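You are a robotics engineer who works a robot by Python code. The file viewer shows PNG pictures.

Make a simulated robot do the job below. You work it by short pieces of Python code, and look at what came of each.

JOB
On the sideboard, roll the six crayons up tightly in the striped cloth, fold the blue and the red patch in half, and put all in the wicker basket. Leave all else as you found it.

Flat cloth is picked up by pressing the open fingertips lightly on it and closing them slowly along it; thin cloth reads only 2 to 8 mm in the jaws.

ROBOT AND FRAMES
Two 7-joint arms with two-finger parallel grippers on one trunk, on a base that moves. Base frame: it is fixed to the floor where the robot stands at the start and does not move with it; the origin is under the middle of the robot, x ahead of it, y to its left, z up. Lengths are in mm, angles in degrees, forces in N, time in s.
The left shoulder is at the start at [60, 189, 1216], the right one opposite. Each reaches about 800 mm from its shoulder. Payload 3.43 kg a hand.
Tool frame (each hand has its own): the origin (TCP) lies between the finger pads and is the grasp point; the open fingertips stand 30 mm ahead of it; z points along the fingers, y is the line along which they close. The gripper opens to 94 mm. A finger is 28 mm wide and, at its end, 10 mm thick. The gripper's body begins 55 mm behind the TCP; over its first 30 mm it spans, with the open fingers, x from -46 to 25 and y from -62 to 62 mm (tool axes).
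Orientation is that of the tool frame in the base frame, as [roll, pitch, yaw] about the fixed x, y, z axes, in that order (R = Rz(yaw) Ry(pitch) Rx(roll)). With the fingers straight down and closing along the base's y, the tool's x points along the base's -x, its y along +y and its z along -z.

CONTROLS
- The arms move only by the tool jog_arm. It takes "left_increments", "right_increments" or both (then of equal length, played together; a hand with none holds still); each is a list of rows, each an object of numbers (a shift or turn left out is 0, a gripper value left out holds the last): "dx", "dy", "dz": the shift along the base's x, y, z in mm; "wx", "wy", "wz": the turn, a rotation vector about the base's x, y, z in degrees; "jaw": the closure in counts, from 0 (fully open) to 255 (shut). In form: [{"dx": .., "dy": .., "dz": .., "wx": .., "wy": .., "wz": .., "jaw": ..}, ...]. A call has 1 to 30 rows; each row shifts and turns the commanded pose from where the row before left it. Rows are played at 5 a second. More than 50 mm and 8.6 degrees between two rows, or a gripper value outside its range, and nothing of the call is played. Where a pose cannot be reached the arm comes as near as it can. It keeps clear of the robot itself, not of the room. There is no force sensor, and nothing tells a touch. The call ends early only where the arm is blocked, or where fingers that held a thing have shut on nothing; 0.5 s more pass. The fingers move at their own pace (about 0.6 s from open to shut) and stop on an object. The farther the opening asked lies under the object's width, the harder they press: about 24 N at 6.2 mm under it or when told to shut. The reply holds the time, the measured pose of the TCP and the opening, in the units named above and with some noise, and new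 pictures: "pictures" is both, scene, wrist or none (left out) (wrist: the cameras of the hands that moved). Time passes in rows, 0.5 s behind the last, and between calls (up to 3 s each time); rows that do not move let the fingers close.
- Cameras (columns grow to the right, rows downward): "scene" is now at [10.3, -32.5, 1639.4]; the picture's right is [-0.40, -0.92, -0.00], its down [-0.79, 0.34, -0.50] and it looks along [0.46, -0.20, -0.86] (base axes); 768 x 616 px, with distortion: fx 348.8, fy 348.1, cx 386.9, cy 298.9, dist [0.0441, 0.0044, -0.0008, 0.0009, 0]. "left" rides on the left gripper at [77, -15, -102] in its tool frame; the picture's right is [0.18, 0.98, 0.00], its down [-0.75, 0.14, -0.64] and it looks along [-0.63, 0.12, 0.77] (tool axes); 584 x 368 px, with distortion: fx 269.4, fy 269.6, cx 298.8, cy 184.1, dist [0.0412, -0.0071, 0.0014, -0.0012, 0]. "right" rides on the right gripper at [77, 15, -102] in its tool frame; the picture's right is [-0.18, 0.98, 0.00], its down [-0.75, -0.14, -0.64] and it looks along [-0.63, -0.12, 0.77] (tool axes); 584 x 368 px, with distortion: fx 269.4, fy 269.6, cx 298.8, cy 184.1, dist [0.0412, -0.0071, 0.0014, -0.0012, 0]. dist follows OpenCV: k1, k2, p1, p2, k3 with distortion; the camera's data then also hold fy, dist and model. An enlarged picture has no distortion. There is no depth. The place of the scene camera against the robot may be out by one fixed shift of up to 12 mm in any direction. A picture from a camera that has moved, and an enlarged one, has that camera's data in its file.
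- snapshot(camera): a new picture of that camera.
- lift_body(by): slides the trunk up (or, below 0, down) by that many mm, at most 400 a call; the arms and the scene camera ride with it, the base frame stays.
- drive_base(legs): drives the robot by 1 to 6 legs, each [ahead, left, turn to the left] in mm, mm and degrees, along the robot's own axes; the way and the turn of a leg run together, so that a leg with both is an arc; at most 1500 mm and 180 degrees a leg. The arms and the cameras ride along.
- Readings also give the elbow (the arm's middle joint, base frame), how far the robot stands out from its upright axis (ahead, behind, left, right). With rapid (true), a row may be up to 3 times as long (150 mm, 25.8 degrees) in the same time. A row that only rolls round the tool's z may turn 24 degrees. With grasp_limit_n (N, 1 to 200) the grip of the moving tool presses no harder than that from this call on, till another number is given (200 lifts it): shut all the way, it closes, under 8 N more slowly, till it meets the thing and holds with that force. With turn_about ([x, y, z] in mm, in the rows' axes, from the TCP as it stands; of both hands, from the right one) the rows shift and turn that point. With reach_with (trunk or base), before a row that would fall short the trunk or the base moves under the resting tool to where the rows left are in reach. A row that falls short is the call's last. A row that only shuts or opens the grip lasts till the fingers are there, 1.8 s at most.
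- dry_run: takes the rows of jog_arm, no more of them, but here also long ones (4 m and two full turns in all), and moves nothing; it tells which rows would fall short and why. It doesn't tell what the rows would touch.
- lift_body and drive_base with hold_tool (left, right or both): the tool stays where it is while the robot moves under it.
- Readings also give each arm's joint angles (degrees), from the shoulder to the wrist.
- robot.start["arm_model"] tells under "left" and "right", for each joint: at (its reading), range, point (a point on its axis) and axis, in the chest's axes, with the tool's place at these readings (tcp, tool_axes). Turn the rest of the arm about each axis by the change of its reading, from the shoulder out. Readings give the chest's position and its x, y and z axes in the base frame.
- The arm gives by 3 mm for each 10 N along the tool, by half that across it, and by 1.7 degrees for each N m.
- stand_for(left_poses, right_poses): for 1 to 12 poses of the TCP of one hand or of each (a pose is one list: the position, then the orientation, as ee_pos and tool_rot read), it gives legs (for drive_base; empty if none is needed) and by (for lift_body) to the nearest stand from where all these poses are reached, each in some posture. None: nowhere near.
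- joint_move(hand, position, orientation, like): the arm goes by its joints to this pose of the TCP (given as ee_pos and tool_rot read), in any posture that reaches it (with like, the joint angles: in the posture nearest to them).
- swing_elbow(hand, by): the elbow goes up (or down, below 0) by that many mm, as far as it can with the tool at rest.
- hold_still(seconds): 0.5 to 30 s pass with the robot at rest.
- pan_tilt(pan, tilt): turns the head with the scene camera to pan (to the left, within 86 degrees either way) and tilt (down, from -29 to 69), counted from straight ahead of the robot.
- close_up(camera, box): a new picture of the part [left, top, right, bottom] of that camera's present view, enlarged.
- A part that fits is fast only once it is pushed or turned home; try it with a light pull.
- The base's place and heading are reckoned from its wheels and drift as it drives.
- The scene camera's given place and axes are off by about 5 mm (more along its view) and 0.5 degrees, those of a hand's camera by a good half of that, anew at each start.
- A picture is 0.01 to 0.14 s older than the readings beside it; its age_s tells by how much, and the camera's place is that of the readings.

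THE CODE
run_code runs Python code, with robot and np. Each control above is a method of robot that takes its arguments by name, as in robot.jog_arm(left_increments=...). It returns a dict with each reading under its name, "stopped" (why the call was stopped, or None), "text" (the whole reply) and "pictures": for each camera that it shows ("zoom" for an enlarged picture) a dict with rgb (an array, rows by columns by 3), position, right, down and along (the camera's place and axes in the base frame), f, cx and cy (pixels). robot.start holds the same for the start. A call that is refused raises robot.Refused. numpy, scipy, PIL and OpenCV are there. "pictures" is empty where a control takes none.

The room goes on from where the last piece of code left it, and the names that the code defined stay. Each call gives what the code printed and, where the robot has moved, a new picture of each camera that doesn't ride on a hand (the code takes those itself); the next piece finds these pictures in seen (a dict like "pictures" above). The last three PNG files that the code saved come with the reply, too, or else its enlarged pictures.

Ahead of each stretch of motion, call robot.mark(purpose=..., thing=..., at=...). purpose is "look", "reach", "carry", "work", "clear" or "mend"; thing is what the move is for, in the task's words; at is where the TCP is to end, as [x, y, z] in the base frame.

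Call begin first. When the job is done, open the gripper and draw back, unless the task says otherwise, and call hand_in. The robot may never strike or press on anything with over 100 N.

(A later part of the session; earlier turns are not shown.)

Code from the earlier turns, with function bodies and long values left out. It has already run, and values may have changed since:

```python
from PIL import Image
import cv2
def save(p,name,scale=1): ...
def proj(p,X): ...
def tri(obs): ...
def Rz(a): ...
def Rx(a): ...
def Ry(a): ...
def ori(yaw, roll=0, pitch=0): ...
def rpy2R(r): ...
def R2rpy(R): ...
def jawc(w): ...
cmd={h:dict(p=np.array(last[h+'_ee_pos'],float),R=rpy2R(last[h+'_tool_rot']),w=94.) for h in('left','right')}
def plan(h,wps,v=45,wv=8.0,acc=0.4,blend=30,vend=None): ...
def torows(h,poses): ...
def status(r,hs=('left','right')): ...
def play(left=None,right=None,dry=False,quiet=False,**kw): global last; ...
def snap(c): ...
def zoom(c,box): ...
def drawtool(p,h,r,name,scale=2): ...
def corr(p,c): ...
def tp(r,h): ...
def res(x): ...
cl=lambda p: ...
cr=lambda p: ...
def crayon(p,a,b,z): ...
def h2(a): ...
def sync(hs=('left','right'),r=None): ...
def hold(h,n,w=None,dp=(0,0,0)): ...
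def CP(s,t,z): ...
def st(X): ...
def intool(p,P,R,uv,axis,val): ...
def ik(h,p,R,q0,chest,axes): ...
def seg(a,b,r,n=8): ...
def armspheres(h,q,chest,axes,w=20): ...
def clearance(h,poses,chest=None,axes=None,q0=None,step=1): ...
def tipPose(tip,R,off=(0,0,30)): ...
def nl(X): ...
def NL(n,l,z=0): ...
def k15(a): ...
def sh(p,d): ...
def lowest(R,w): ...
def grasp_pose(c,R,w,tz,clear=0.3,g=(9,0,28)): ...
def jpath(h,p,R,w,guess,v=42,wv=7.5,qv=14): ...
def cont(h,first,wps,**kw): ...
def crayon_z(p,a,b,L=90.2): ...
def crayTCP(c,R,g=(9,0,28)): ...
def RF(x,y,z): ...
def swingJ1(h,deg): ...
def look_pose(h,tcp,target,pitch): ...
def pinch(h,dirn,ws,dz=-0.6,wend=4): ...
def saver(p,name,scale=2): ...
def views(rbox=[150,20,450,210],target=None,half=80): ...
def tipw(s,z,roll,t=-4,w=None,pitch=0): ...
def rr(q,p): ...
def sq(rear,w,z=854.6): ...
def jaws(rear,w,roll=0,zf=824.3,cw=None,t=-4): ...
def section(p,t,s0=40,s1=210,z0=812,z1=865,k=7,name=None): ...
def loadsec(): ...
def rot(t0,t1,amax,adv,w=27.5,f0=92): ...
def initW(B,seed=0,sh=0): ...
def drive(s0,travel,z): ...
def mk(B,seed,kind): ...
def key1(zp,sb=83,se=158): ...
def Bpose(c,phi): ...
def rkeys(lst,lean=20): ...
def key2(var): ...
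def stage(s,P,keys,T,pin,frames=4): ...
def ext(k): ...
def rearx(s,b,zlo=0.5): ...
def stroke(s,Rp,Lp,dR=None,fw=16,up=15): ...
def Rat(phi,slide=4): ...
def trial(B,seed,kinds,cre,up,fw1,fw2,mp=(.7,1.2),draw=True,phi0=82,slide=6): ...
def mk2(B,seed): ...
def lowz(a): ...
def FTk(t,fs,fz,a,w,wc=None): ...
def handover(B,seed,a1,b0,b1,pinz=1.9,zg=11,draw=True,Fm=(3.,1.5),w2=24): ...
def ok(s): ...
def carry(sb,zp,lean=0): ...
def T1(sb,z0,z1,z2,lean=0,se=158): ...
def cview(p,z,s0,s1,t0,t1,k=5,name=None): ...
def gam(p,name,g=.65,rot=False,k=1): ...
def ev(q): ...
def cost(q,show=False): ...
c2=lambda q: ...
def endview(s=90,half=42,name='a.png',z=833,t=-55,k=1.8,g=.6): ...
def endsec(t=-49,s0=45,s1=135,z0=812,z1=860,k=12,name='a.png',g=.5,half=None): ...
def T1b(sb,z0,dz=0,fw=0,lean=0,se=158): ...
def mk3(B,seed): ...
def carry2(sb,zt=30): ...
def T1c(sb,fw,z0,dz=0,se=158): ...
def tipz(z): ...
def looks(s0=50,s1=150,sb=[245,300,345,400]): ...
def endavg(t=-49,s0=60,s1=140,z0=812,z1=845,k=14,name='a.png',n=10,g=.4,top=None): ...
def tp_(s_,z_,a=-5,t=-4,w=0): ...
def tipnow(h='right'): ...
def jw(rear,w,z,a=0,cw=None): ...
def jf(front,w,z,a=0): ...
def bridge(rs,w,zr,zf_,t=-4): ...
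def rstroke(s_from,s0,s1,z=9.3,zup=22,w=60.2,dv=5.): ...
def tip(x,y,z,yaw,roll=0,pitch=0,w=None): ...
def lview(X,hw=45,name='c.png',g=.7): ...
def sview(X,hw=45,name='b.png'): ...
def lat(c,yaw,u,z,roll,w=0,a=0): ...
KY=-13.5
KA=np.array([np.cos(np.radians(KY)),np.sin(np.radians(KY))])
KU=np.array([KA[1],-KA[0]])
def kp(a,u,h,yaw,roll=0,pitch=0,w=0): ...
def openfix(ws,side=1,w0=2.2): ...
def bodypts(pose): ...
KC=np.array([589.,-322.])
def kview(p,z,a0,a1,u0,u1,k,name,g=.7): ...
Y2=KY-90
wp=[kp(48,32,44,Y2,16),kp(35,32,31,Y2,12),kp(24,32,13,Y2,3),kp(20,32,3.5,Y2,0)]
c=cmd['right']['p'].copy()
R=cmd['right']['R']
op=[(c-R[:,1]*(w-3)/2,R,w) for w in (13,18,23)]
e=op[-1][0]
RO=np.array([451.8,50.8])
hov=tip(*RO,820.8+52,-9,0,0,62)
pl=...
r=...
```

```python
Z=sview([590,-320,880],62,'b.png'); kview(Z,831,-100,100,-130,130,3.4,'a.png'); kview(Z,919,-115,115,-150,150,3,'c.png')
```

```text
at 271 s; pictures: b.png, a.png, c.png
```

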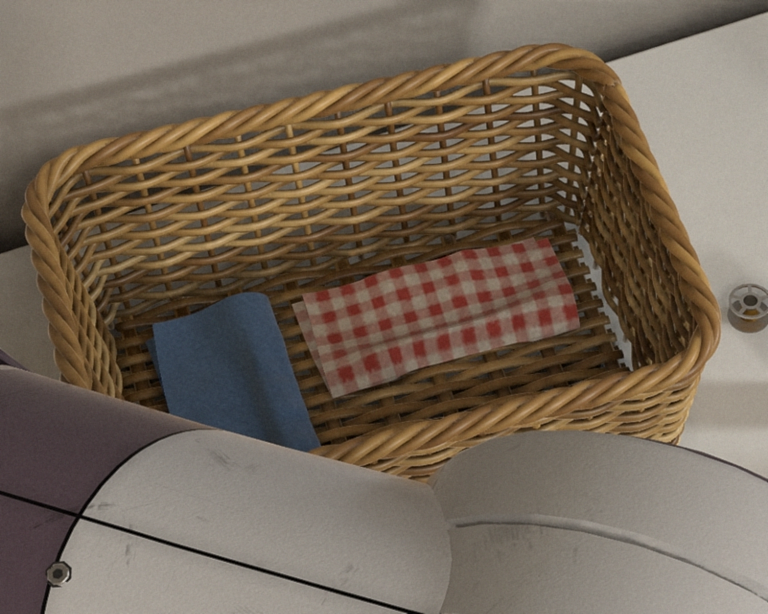

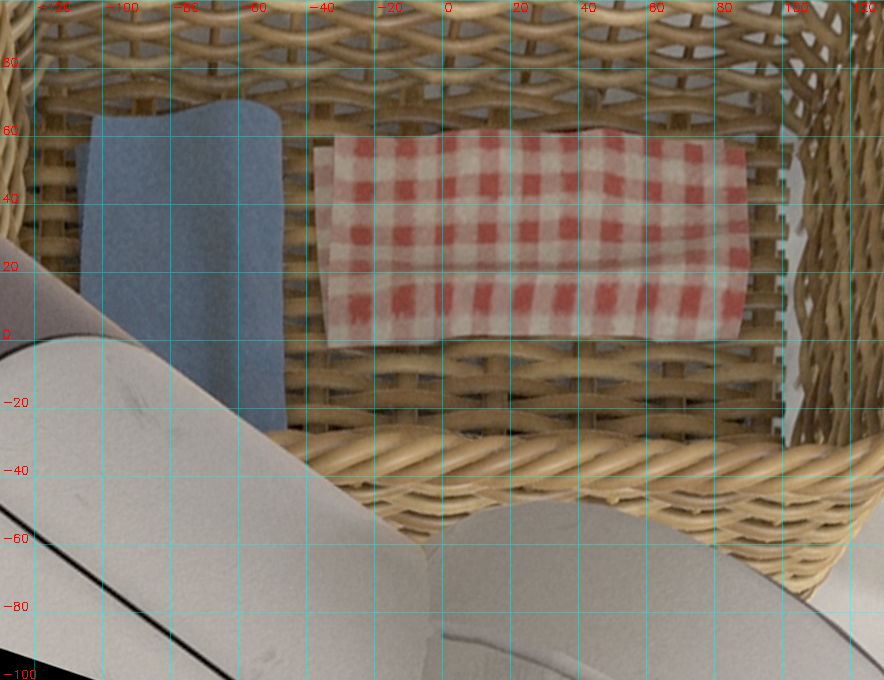

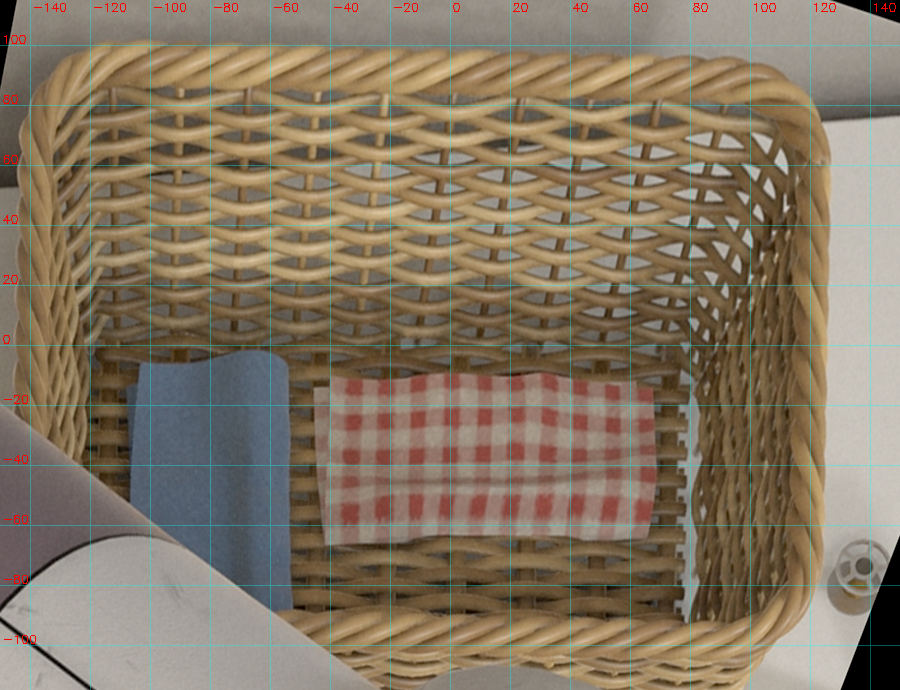

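```python
def rp(s,h,w): return tipw(s+1.1,820.8+h,0,-4.5,w)
robot.mark(purpose='reach',thing='roll of crayons in the striped cloth',at=[float(x) for x in rp(133,3,60)[0]])
pl=[rp(133,h,60) for h in (43,29,16,7,3)]+[rp(132.5,3,52),rp(130.5,3,44),rp(128,3,37)]
r=play(right=pl,grasp_limit_n=4)
cview(cr(snap('right')),832,80,190,-70,80,5,'a.png'); lview(CP(130,-75,835),30,'c.png',.7); sview(CP(130,-20,835),35)
```

```text
right pos [454.3, 58.2, 853.7] err [ 0.4  0.5 -0.1] rot err [-0.1  0.1 -0.2] open 40.3 q [-46.5, 64.8, 23.7, 54.2, 0.1, 37.5, 46.8]
t 273.5 stopped None chest [32.5, -47.9, 1215.6]
at 274 s; pictures: scene, a.png, c.png, b.png
```

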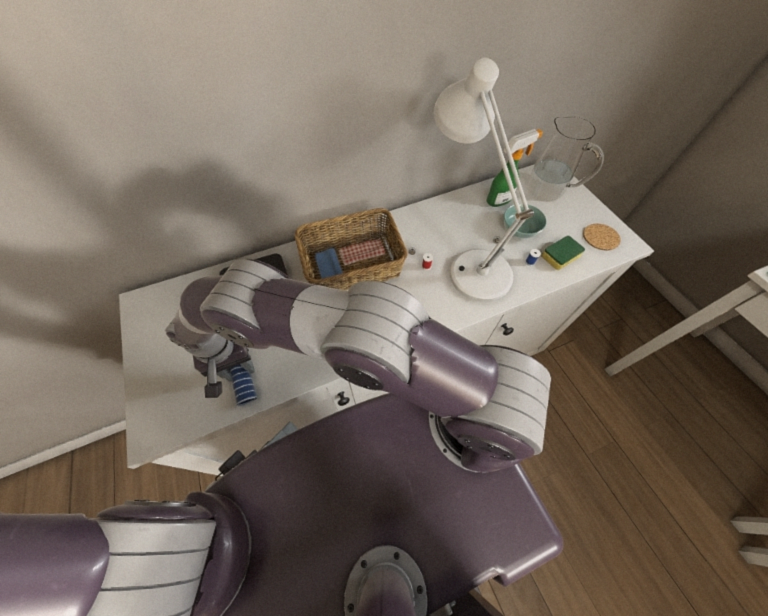

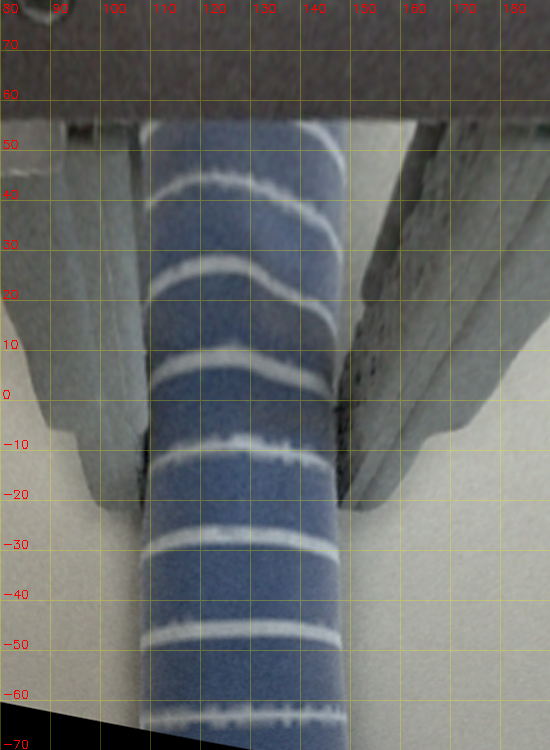

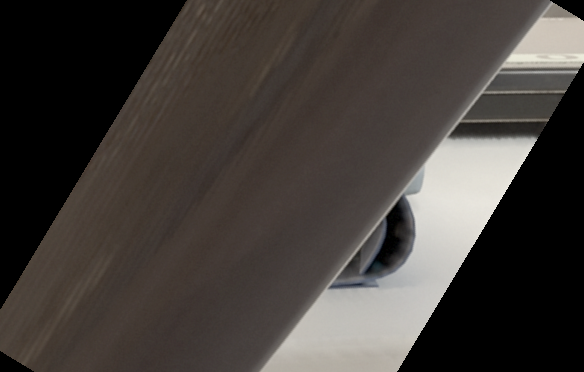

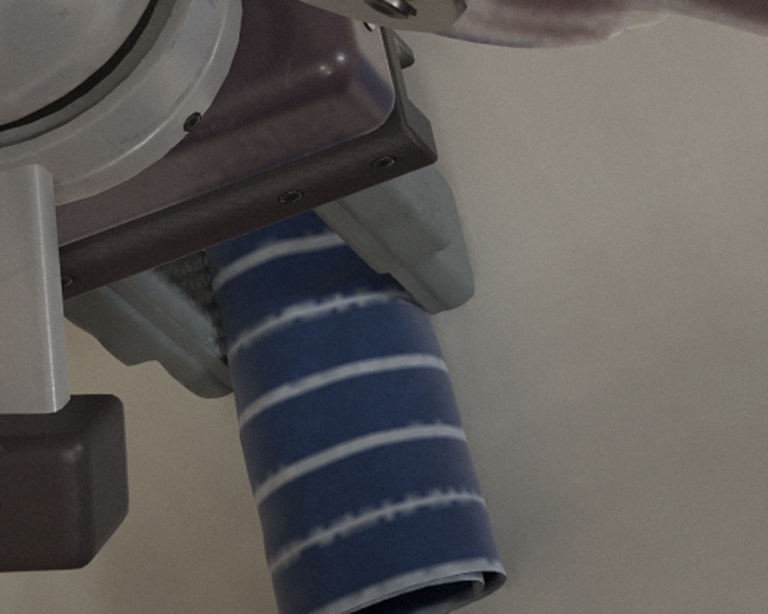

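```python
r=play(right=[rp(126,3,31),rp(124,3,0),rp(124,3,0)],grasp_limit_n=4)
print(snap('right').get('age_s'))
cview(cr(snap('right')),832,80,190,-70,80,5,'a.png'); lview(CP(130,-75,835),30,'c.png',.7); sview(CP(130,-35,835),35)
```

```text
right pos [455.0, 61.8, 853.7] err [ 0.5  0.2 -0.1] rot err [ 0.2 -0.1 -0.3] open 19.2 q [-46.8, 65.1, 23.4, 53.7, 0.1, 37.5, 47.1]
t 275.4 stopped None chest [32.4, -47.9, 1215.6]
0.1
at 275 s; pictures: scene, a.png, c.png, b.png
```

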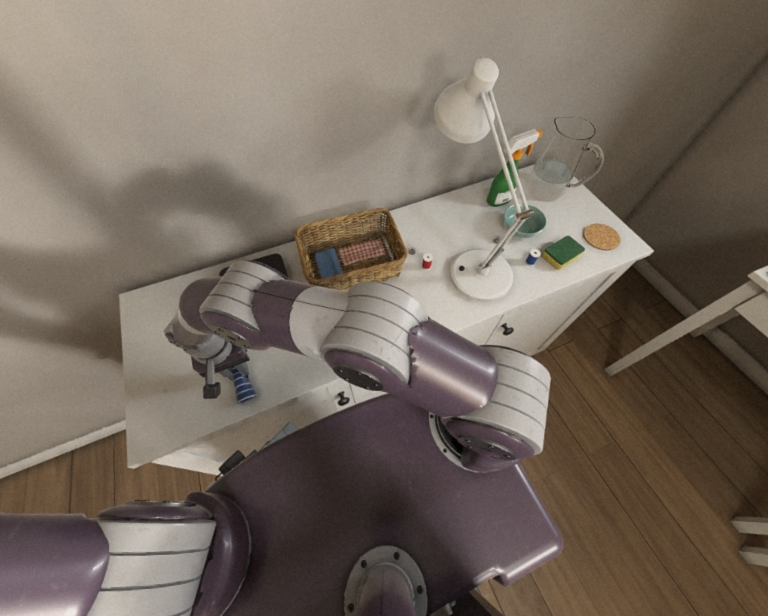

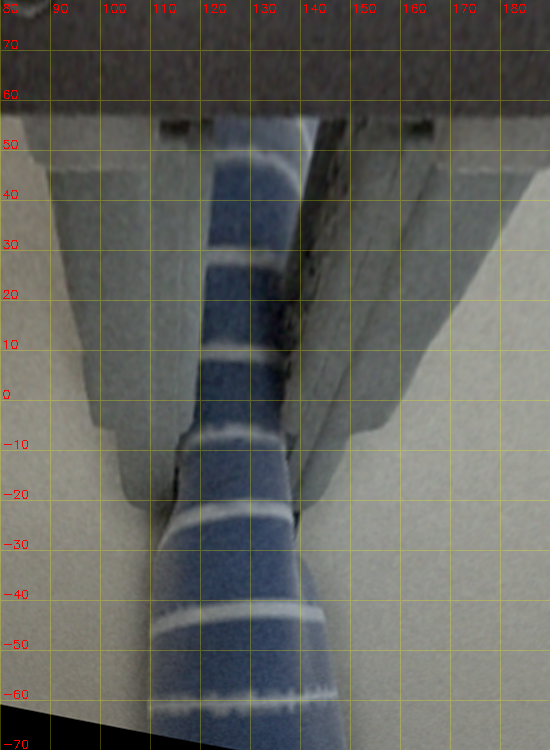

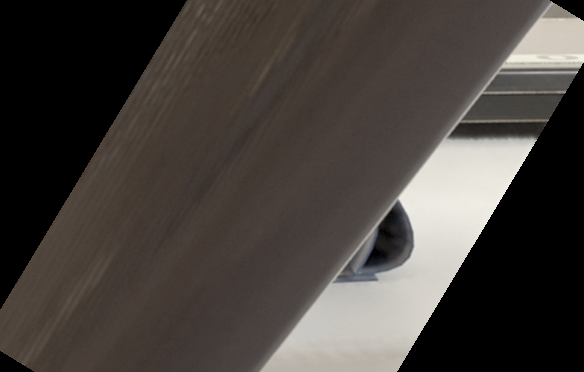

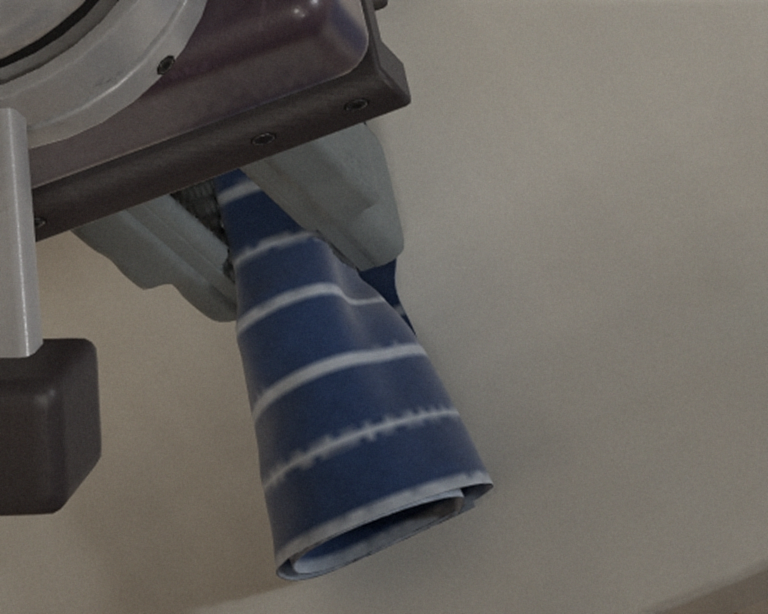

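```python
robot.mark(purpose='carry',thing='roll of crayons in the striped cloth',at=[float(x) for x in kp(-27,29,5,Y2)[0]])
pl=plan('right',[rp(124,40,0),tipw(185,820.8+75,0,-12,0)],v=14,blend=15); print(len(pl))
r=play(right=pl)
save(snap('right'),'a.png',1.5); lview(CP(185,-85,895),42,'c.png',.7); sview(CP(185,-45,895),38)
```

```text
10
right pos [437.6, 4.3, 926.3] err [-0.1  0.6  0.5] rot err [ 0.1 -0.1 -0.2] open 14.9 q [-42.4, 43.8, 30.7, 72.3, 0.1, 33.0, 42.7]
t 277.8 stopped None chest [32.4, -48.2, 1215.6]
at 279 s; pictures: scene, a.png, c.png, b.png
```

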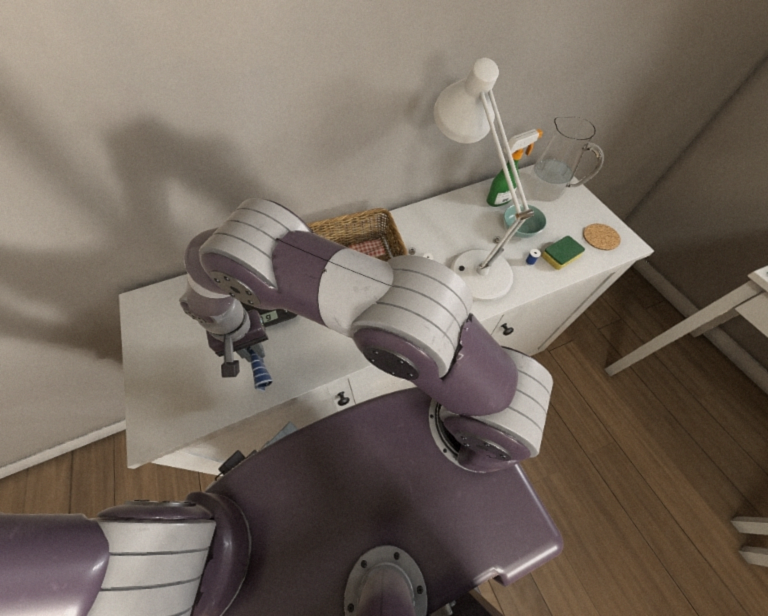

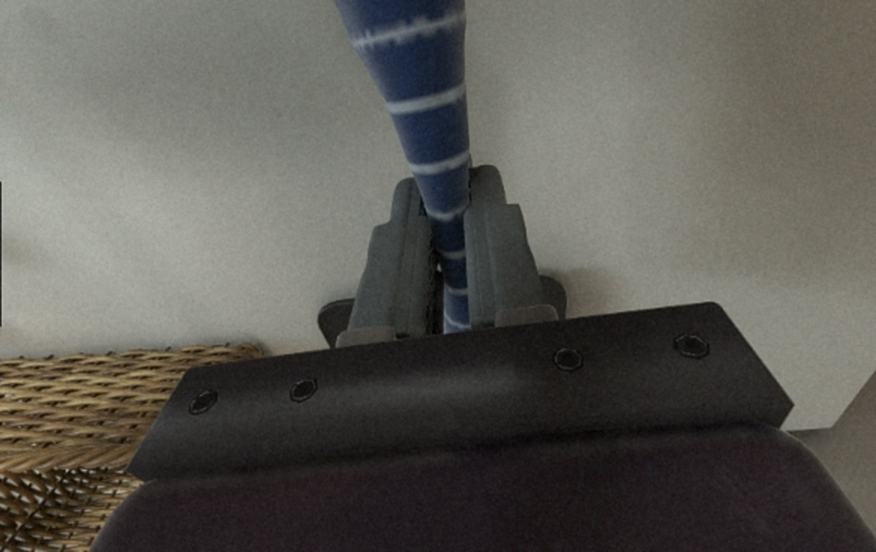

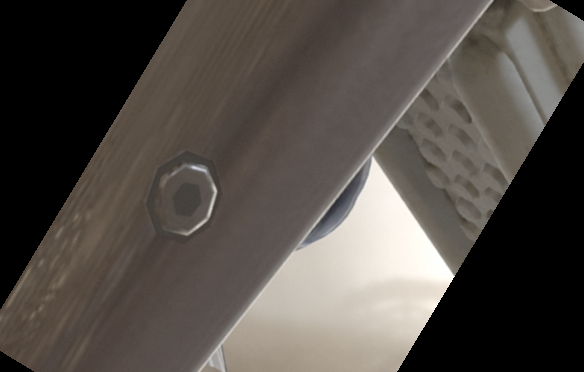

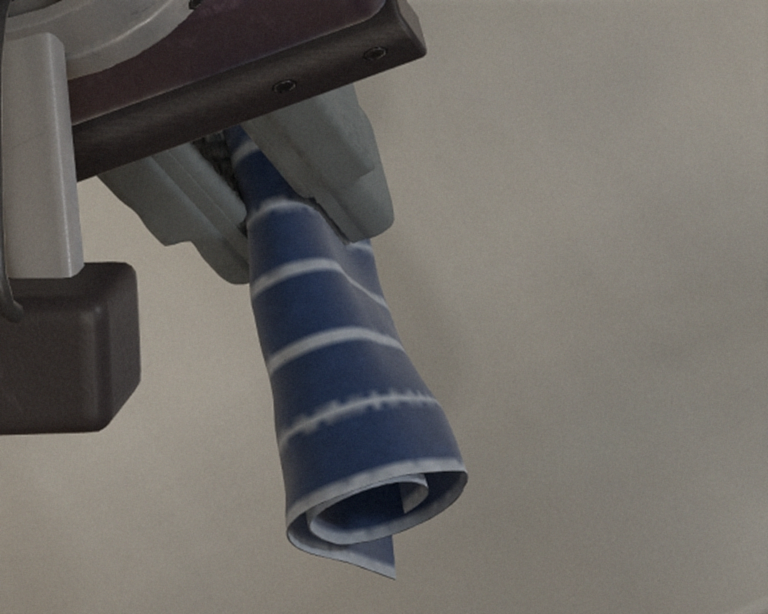

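```python
pl=plan('right',[tip(440,-95,975,-38,0,0,0)],v=24,wv=5); print(len(pl))
r=play(right=pl)
X=np.array([440,-95,975.]); d=np.array([np.cos(np.radians(-38)),np.sin(np.radians(-38)),0])
L_=snap('left'); save(L_,'a.png',1.5); print(proj(cl(L_),np.array([X,X-78*d])))
lview(X-60*d,50,'c.png',.6); sview(X-30*d,45)
```

```text
8
right pos [440.0, -94.7, 1005.5] err [0.  0.3 0.5] rot err [-0.1  0.1 -0. ] open 14.9 q [-30.5, 25.9, 32.4, 86.7, -0.1, 35.0, 59.8]
t 280.6 stopped None chest [32.4, -48.6, 1215.7]
[[ 99.1 209.2]
 [ 73.4 228.9]]
at 283 s; pictures: scene, a.png, c.png, b.png
```

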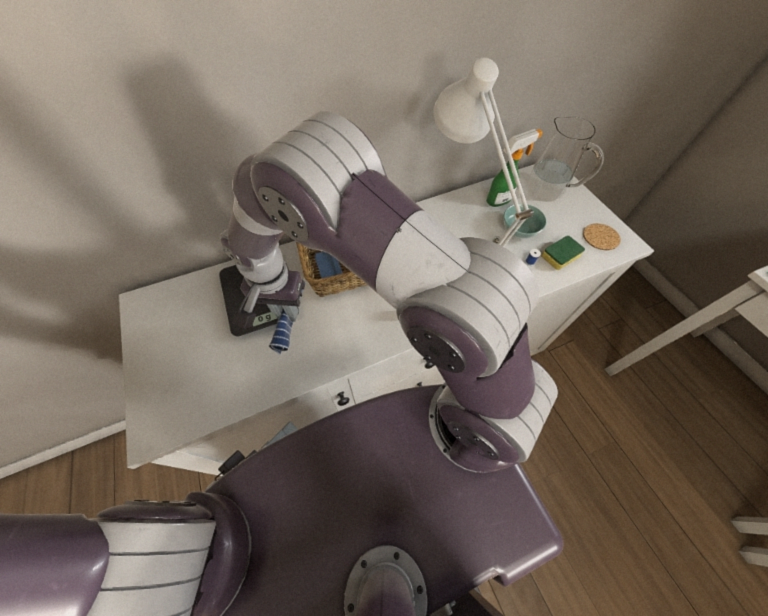

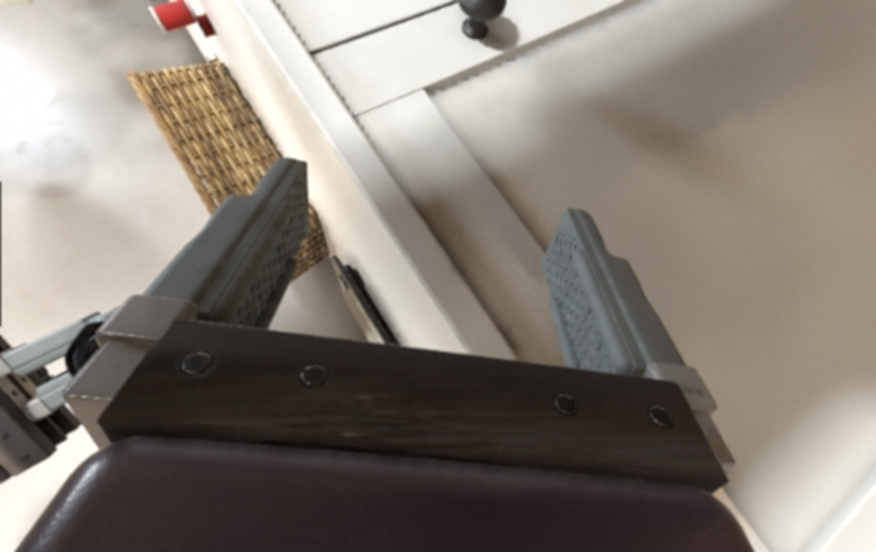

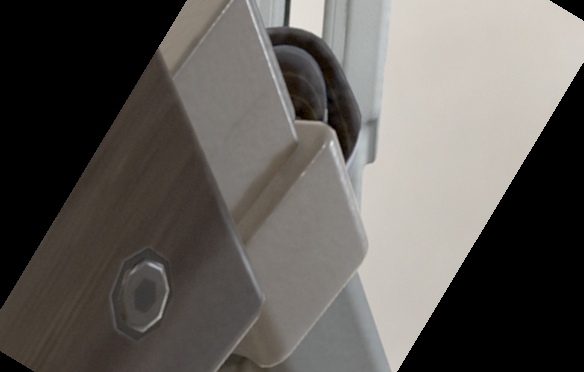

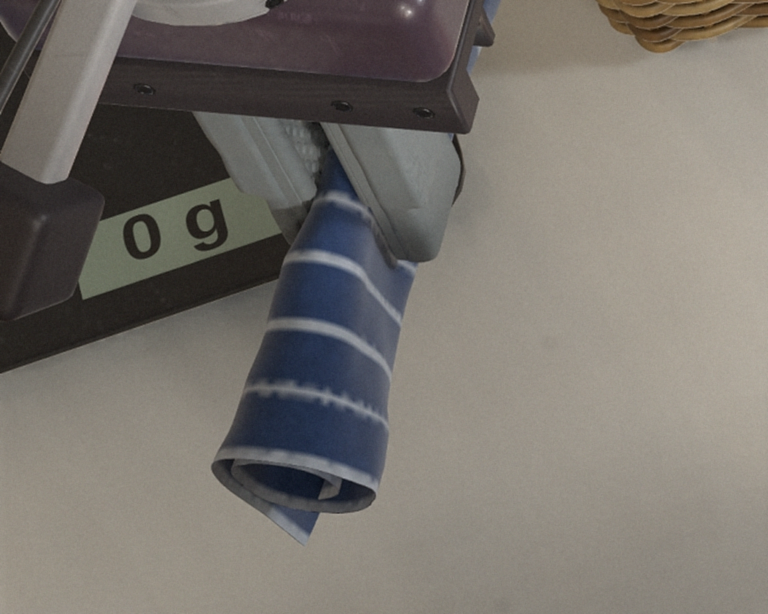

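```python
Z=sview(X-50*d,28,'b.png')
fw=np.array([d[1],-d[0],0]); O=X+[0,0,.5]
def planeview(p,O,e1,e2,x0,x1,y0,y1,k,name,g=.7,step=10):
    Y_,X_=np.meshgrid(np.arange(y1,y0,-1/k),np.arange(x0,x1,1/k),indexing='ij')
    P=O+X_.reshape(-1,1)*e1+Y_.reshape(-1,1)*e2; uv=proj(p,P).astype(np.float32)
    im=cv2.remap(p['rgb'],uv[:,0].reshape(X_.shape),uv[:,1].reshape(X_.shape),cv2.INTER_CUBIC); im=np.ascontiguousarray((255*(im/255.)**g).astype(np.uint8)); ov=im.copy()
    for y in range(int(np.ceil(y0/step))*step,int(y1)+1,step): r_=int((y1-y)*k); cv2.line(ov,(0,r_),(im.shape[1],r_),(255,255,0),1); cv2.putText(ov,str(y),(2,r_-2),0,.45,(255,0,0),2)
    for x in range(int(np.ceil(x0/step))*step,int(x1)+1,step): r_=int((x-x0)*k); cv2.line(ov,(r_,0),(r_,im.shape[0]),(255,255,0),1); cv2.putText(ov,str(x),(r_+2,12),0,.45,(255,0,0),2)
    Image.fromarray(cv2.addWeighted(ov,.45,im,.55,0)).save(name)
off=np.array([0,8.,0])
planeview(Z,O+off-77.5*d,fw,np.array([0,0,1.]),-45,45,-60,60,6,'a.png')
planeview(Z,O+off-14*d,fw,np.array([0,0,1.]),-45,45,-60,60,6,'c.png')
```

```text
at 284 s; pictures: b.png, a.png, c.png
```

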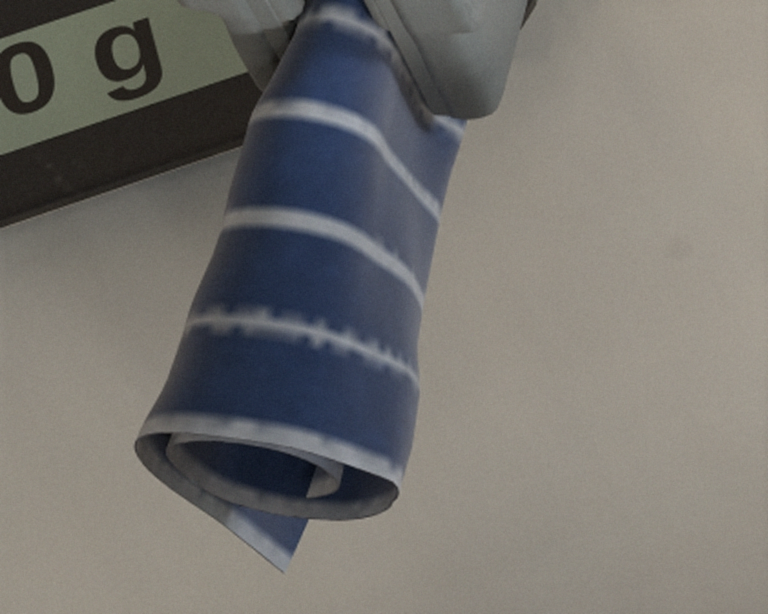

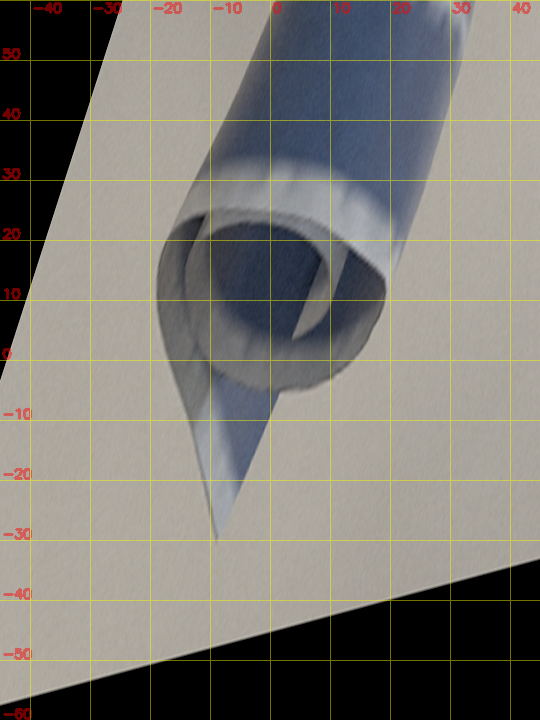

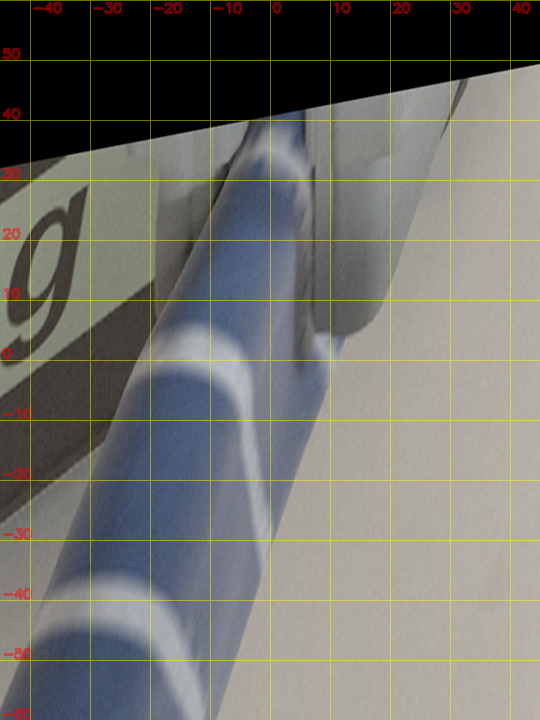

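```python
wp=[tip(490,-220,992,-72,0,0,0),kp(-50,26,160,Y2,0),kp(-51,26,100,Y2,-5),kp(-52,26,52,Y2,-10)]
pl=plan('right',wp,v=24,wv=6,blend=25); print(len(pl))
print([np.round(p+R@np.array([0,0,30])).tolist() for p,R,w in pl])
r=play(right=pl,dry=True)
if 'every row' in r['text']:
    r=play(right=pl)
    save(snap('right'),'a.png',1.5); sview([560,-330,890],52); kview(cr(snap('right')),860,-110,70,-70,140,4,'c.png')
```

```text
18
[[443.0, -103.0, 976.0], [450.0, -120.0, 978.0], [458.0, -141.0, 981.0], [467.0, -162.0, 984.0], [475.0, -182.0, 987.0], [483.0, -203.0, 990.0], [491.0, -224.0, 991.0], [499.0, -245.0, 991.0], [507.0, -265.0, 990.0], [515.0, -286.0, 989.0], [523.0, -307.0, 987.0], [530.0, -325.0, 984.0], [534.0, -334.0, 971.0], [534.0, -335.0, 950.0], [533.0, -335.0, 927.0], [533.0, -335.0, 905.0], [533.0, -335.0, 887.0], [532.0, -335.0, 878.0]]
18 rows; every row is in reach
right pos [537.4, -335.9, 908.0] err [-0.   0.5  0.5] rot err [-0.  -0.1 -0.4] open 14.9 q [2.2, 62.4, 19.1, 53.7, 0.6, 54.6, 92.4]
t 288.4 stopped None chest [33.0, -49.5, 1215.8]
at 289 s; pictures: scene, a.png, b.png, c.png
```

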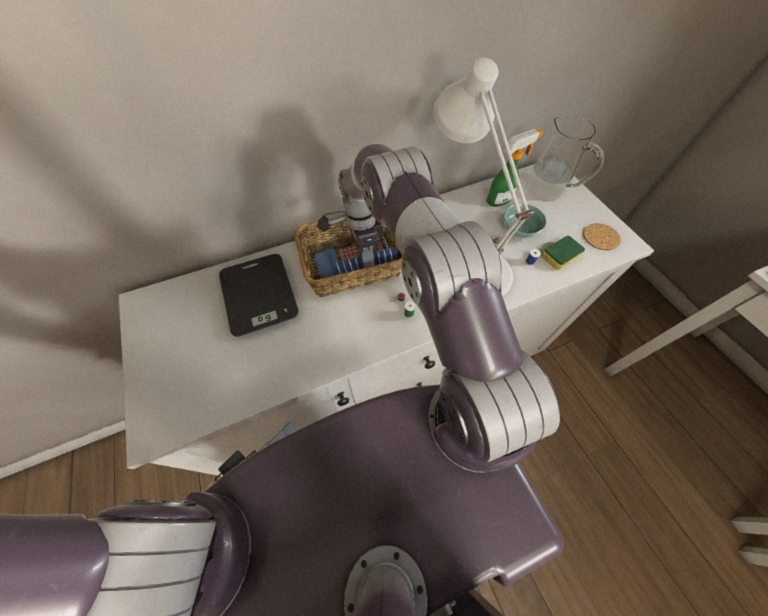

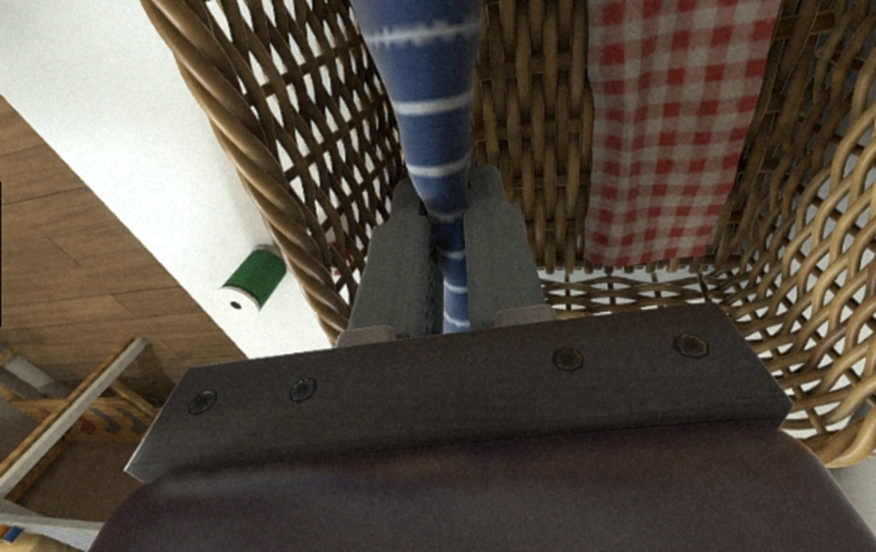

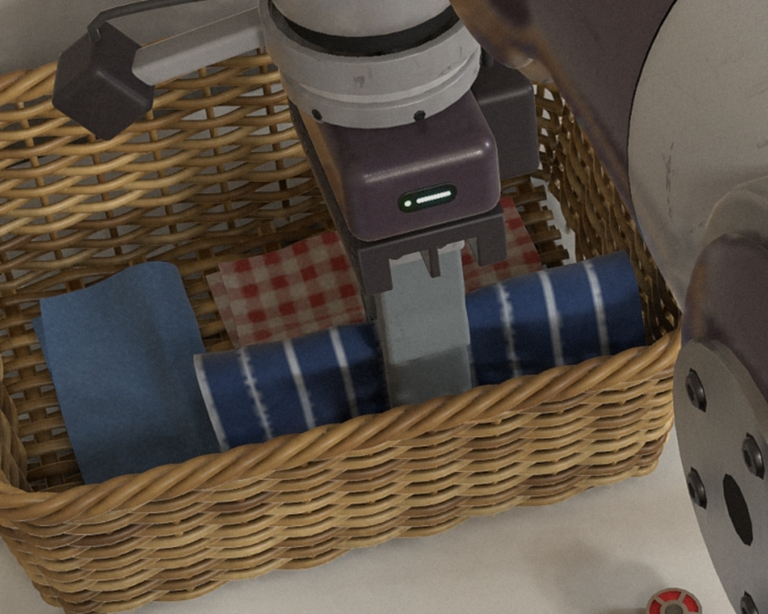

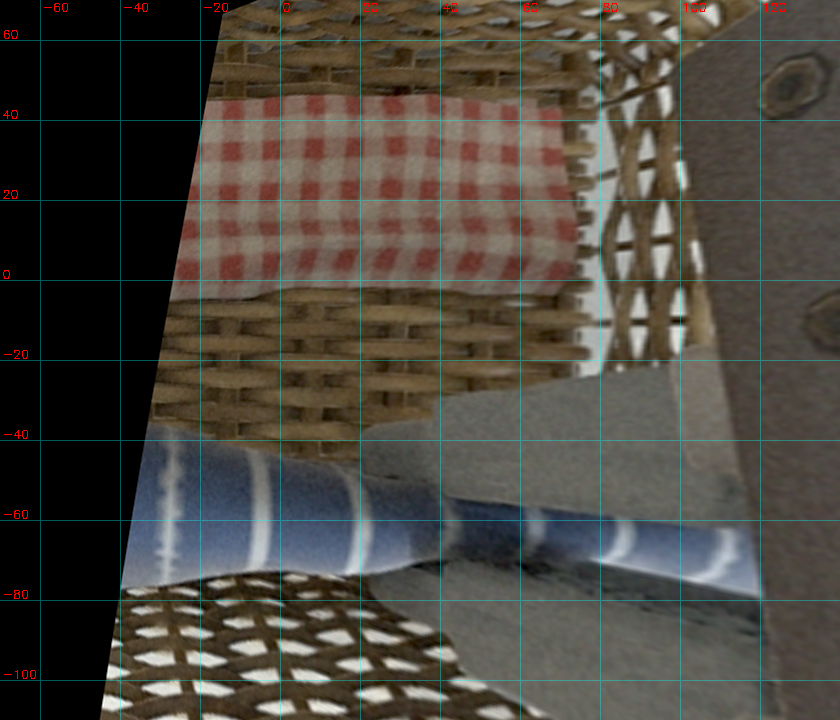

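```python
wp=[kp(-53,26,37,Y2,-10),kp(-42,26,27,Y2,-8),kp(-32,26,16,Y2,-3),kp(-29,26,10,Y2,0)]
pl=plan('right',wp,v=7,wv=3,blend=4); print(len(pl))
r=play(right=pl)
save(snap('right'),'a.png',1.5); sview([560,-330,880],52); kview(cr(snap('right')),840,-100,70,-70,120,4.4,'c.png')
```

```text
9
right pos [555.0, -339.9, 868.0] err [0.3 0.6 2. ] rot err [ 0.   0.1 -0.2] open 15.8 q [2.1, 63.8, 23.0, 53.7, 0.1, 39.6, 92.7]
t 291.0 stopped None chest [32.5, -49.3, 1215.8]
at 291 s; pictures: scene, a.png, b.png, c.png
```

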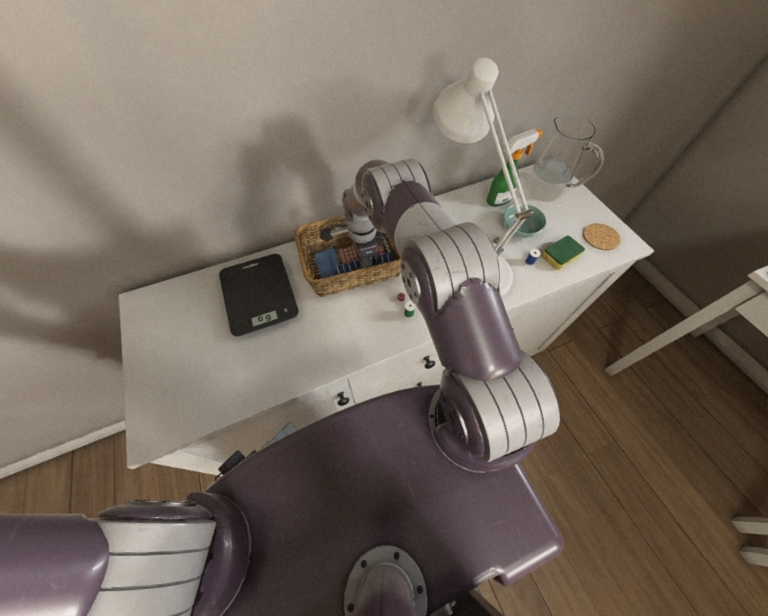

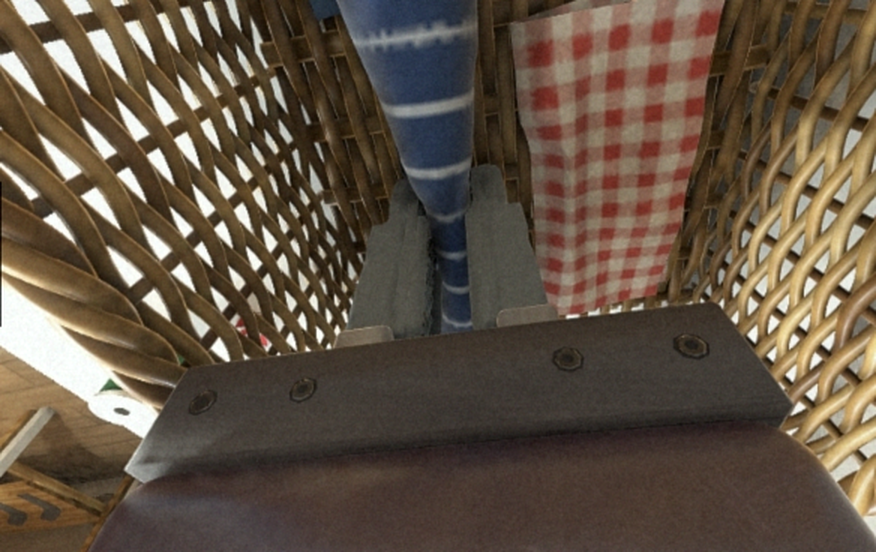

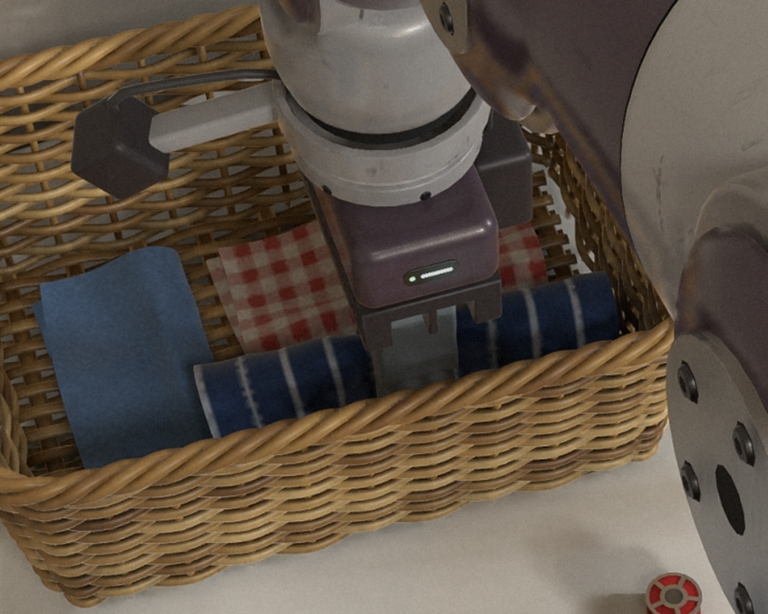

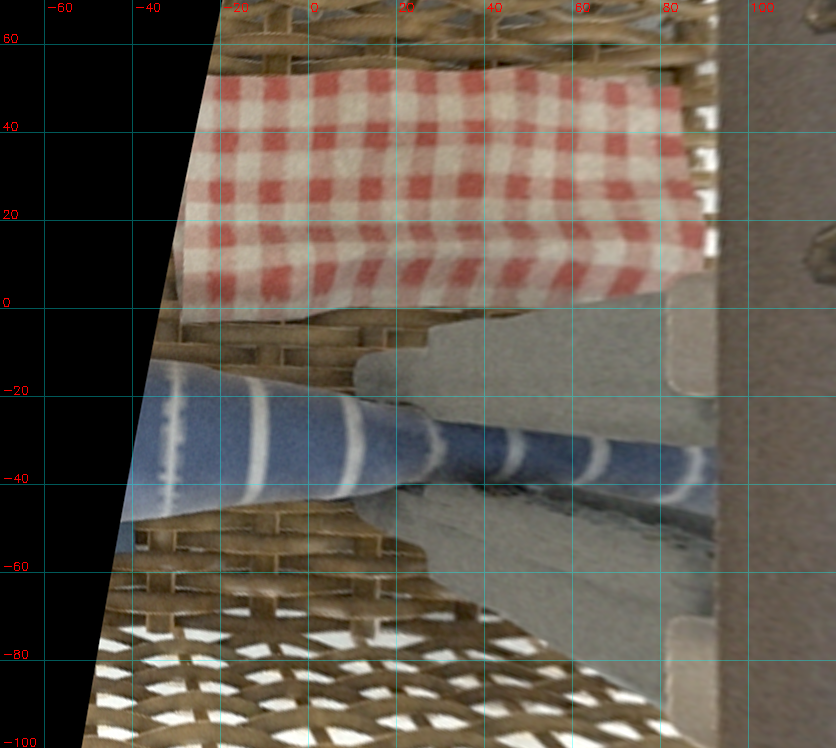

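```python
robot.mark(purpose='clear',thing='roll of crayons in the striped cloth',at=[float(x) for x in kp(-30,26,70,Y2)[0]])
r=play(right=[kp(-29,26,11.5,Y2,0,0,21),kp(-29.5,26,11.5,Y2,0,0,28),kp(-30,26,11.5,Y2,0,0,36),kp(-31,26,12,Y2,0,0,44),kp(-32,26,13,Y2,0,0,51)])
save(snap('right'),'a.png',1.5); sview([560,-330,880],52); kview(cr(snap('right')),840,-100,70,-70,120,4.4,'c.png')
```

```text
right pos [552.2, -339.7, 868.9] err [ 0.4  0.1 -0.1] rot err [-0.1  0.2 -0.2] open 50.9 q [2.1, 62.9, 23.5, 54.6, -0.1, 39.1, 92.9]
t 292.3 stopped None chest [32.8, -49.4, 1215.8]
at 292 s; pictures: scene, a.png, b.png, c.png
```

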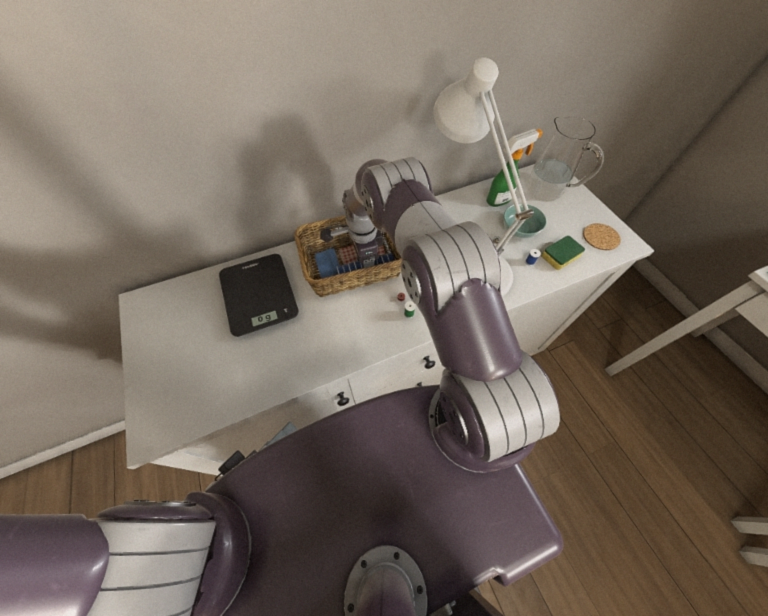

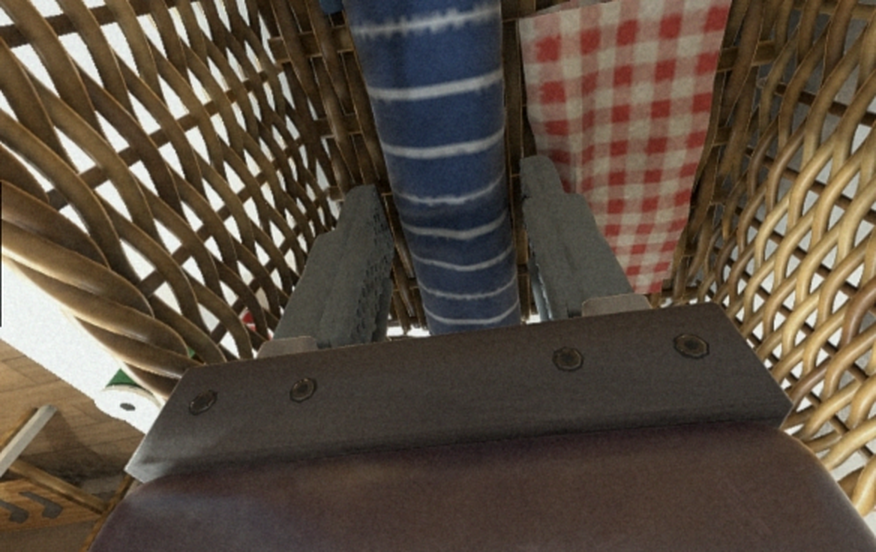

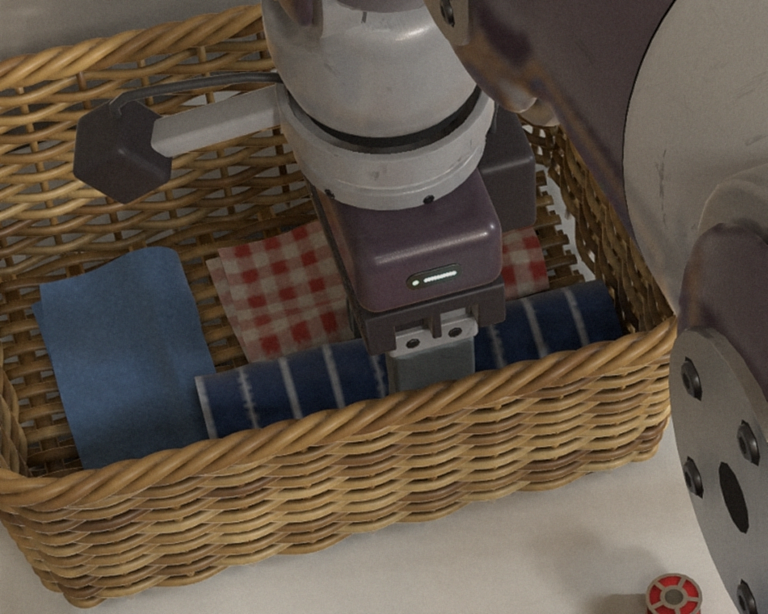

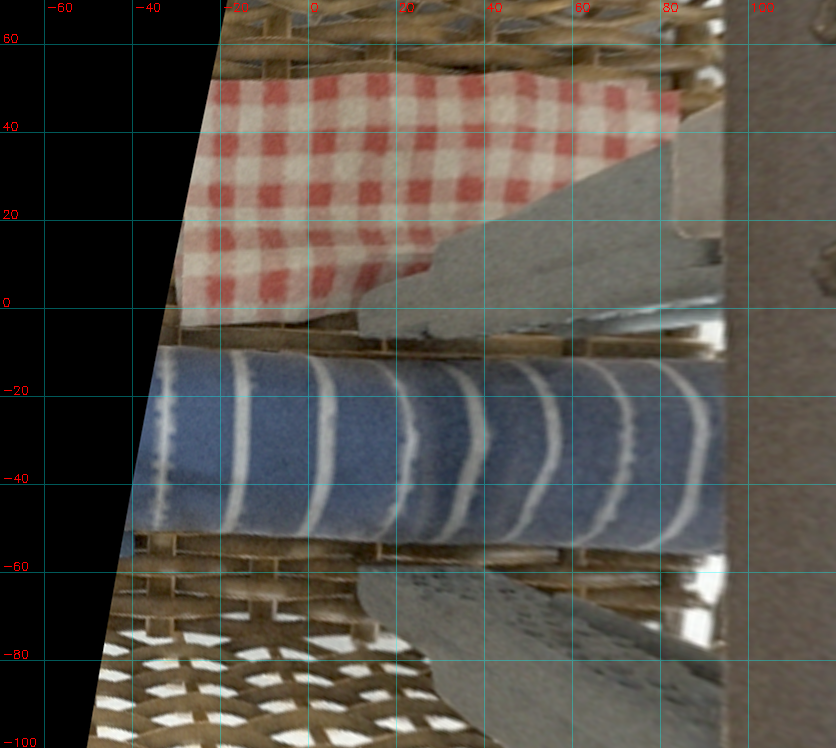

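```python
end=kp(-75,-130,150,-85,0,0,94)
robot.mark(purpose='clear',thing='wicker basket',at=[float(x) for x in end[0]])
pl=plan('right',[kp(-32,26,60,Y2,0,0,52),kp(-34,20,135,Y2,0,0,60),end],v=32,wv=6,blend=25); print(len(pl))
r=play(right=pl)
save(snap('right'),'a.png',1.5); kview(cr(snap('right')),836,-100,90,-130,130,3.6,'c.png',.6)
Rr=cr(snap('right')); Xe=np.r_[KC-31*KA-50*KU,842]; c=proj(Rr,np.array([Xe]))[0]; print(c)
Z=zoom('right',[c[0]-50,c[1]-32,c[0]+50,c[1]+32]); Image.fromarray((255*(Z['rgb']/255.)**.55).astype(np.uint8)).resize((876,552)).save('b.png')
```

```text
11
right pos [547.0, -177.9, 1006.1] err [0.6 0.2 0.1] rot err [-0.1 -0.1 -0.3] open 91.7 q [-16.7, 42.0, 23.2, 67.1, -0.1, 47.4, 93.3]
t 295.5 stopped None chest [32.9, -48.8, 1215.8]
[328.4 142.3]
at 296 s; pictures: scene, a.png, c.png, b.png
```

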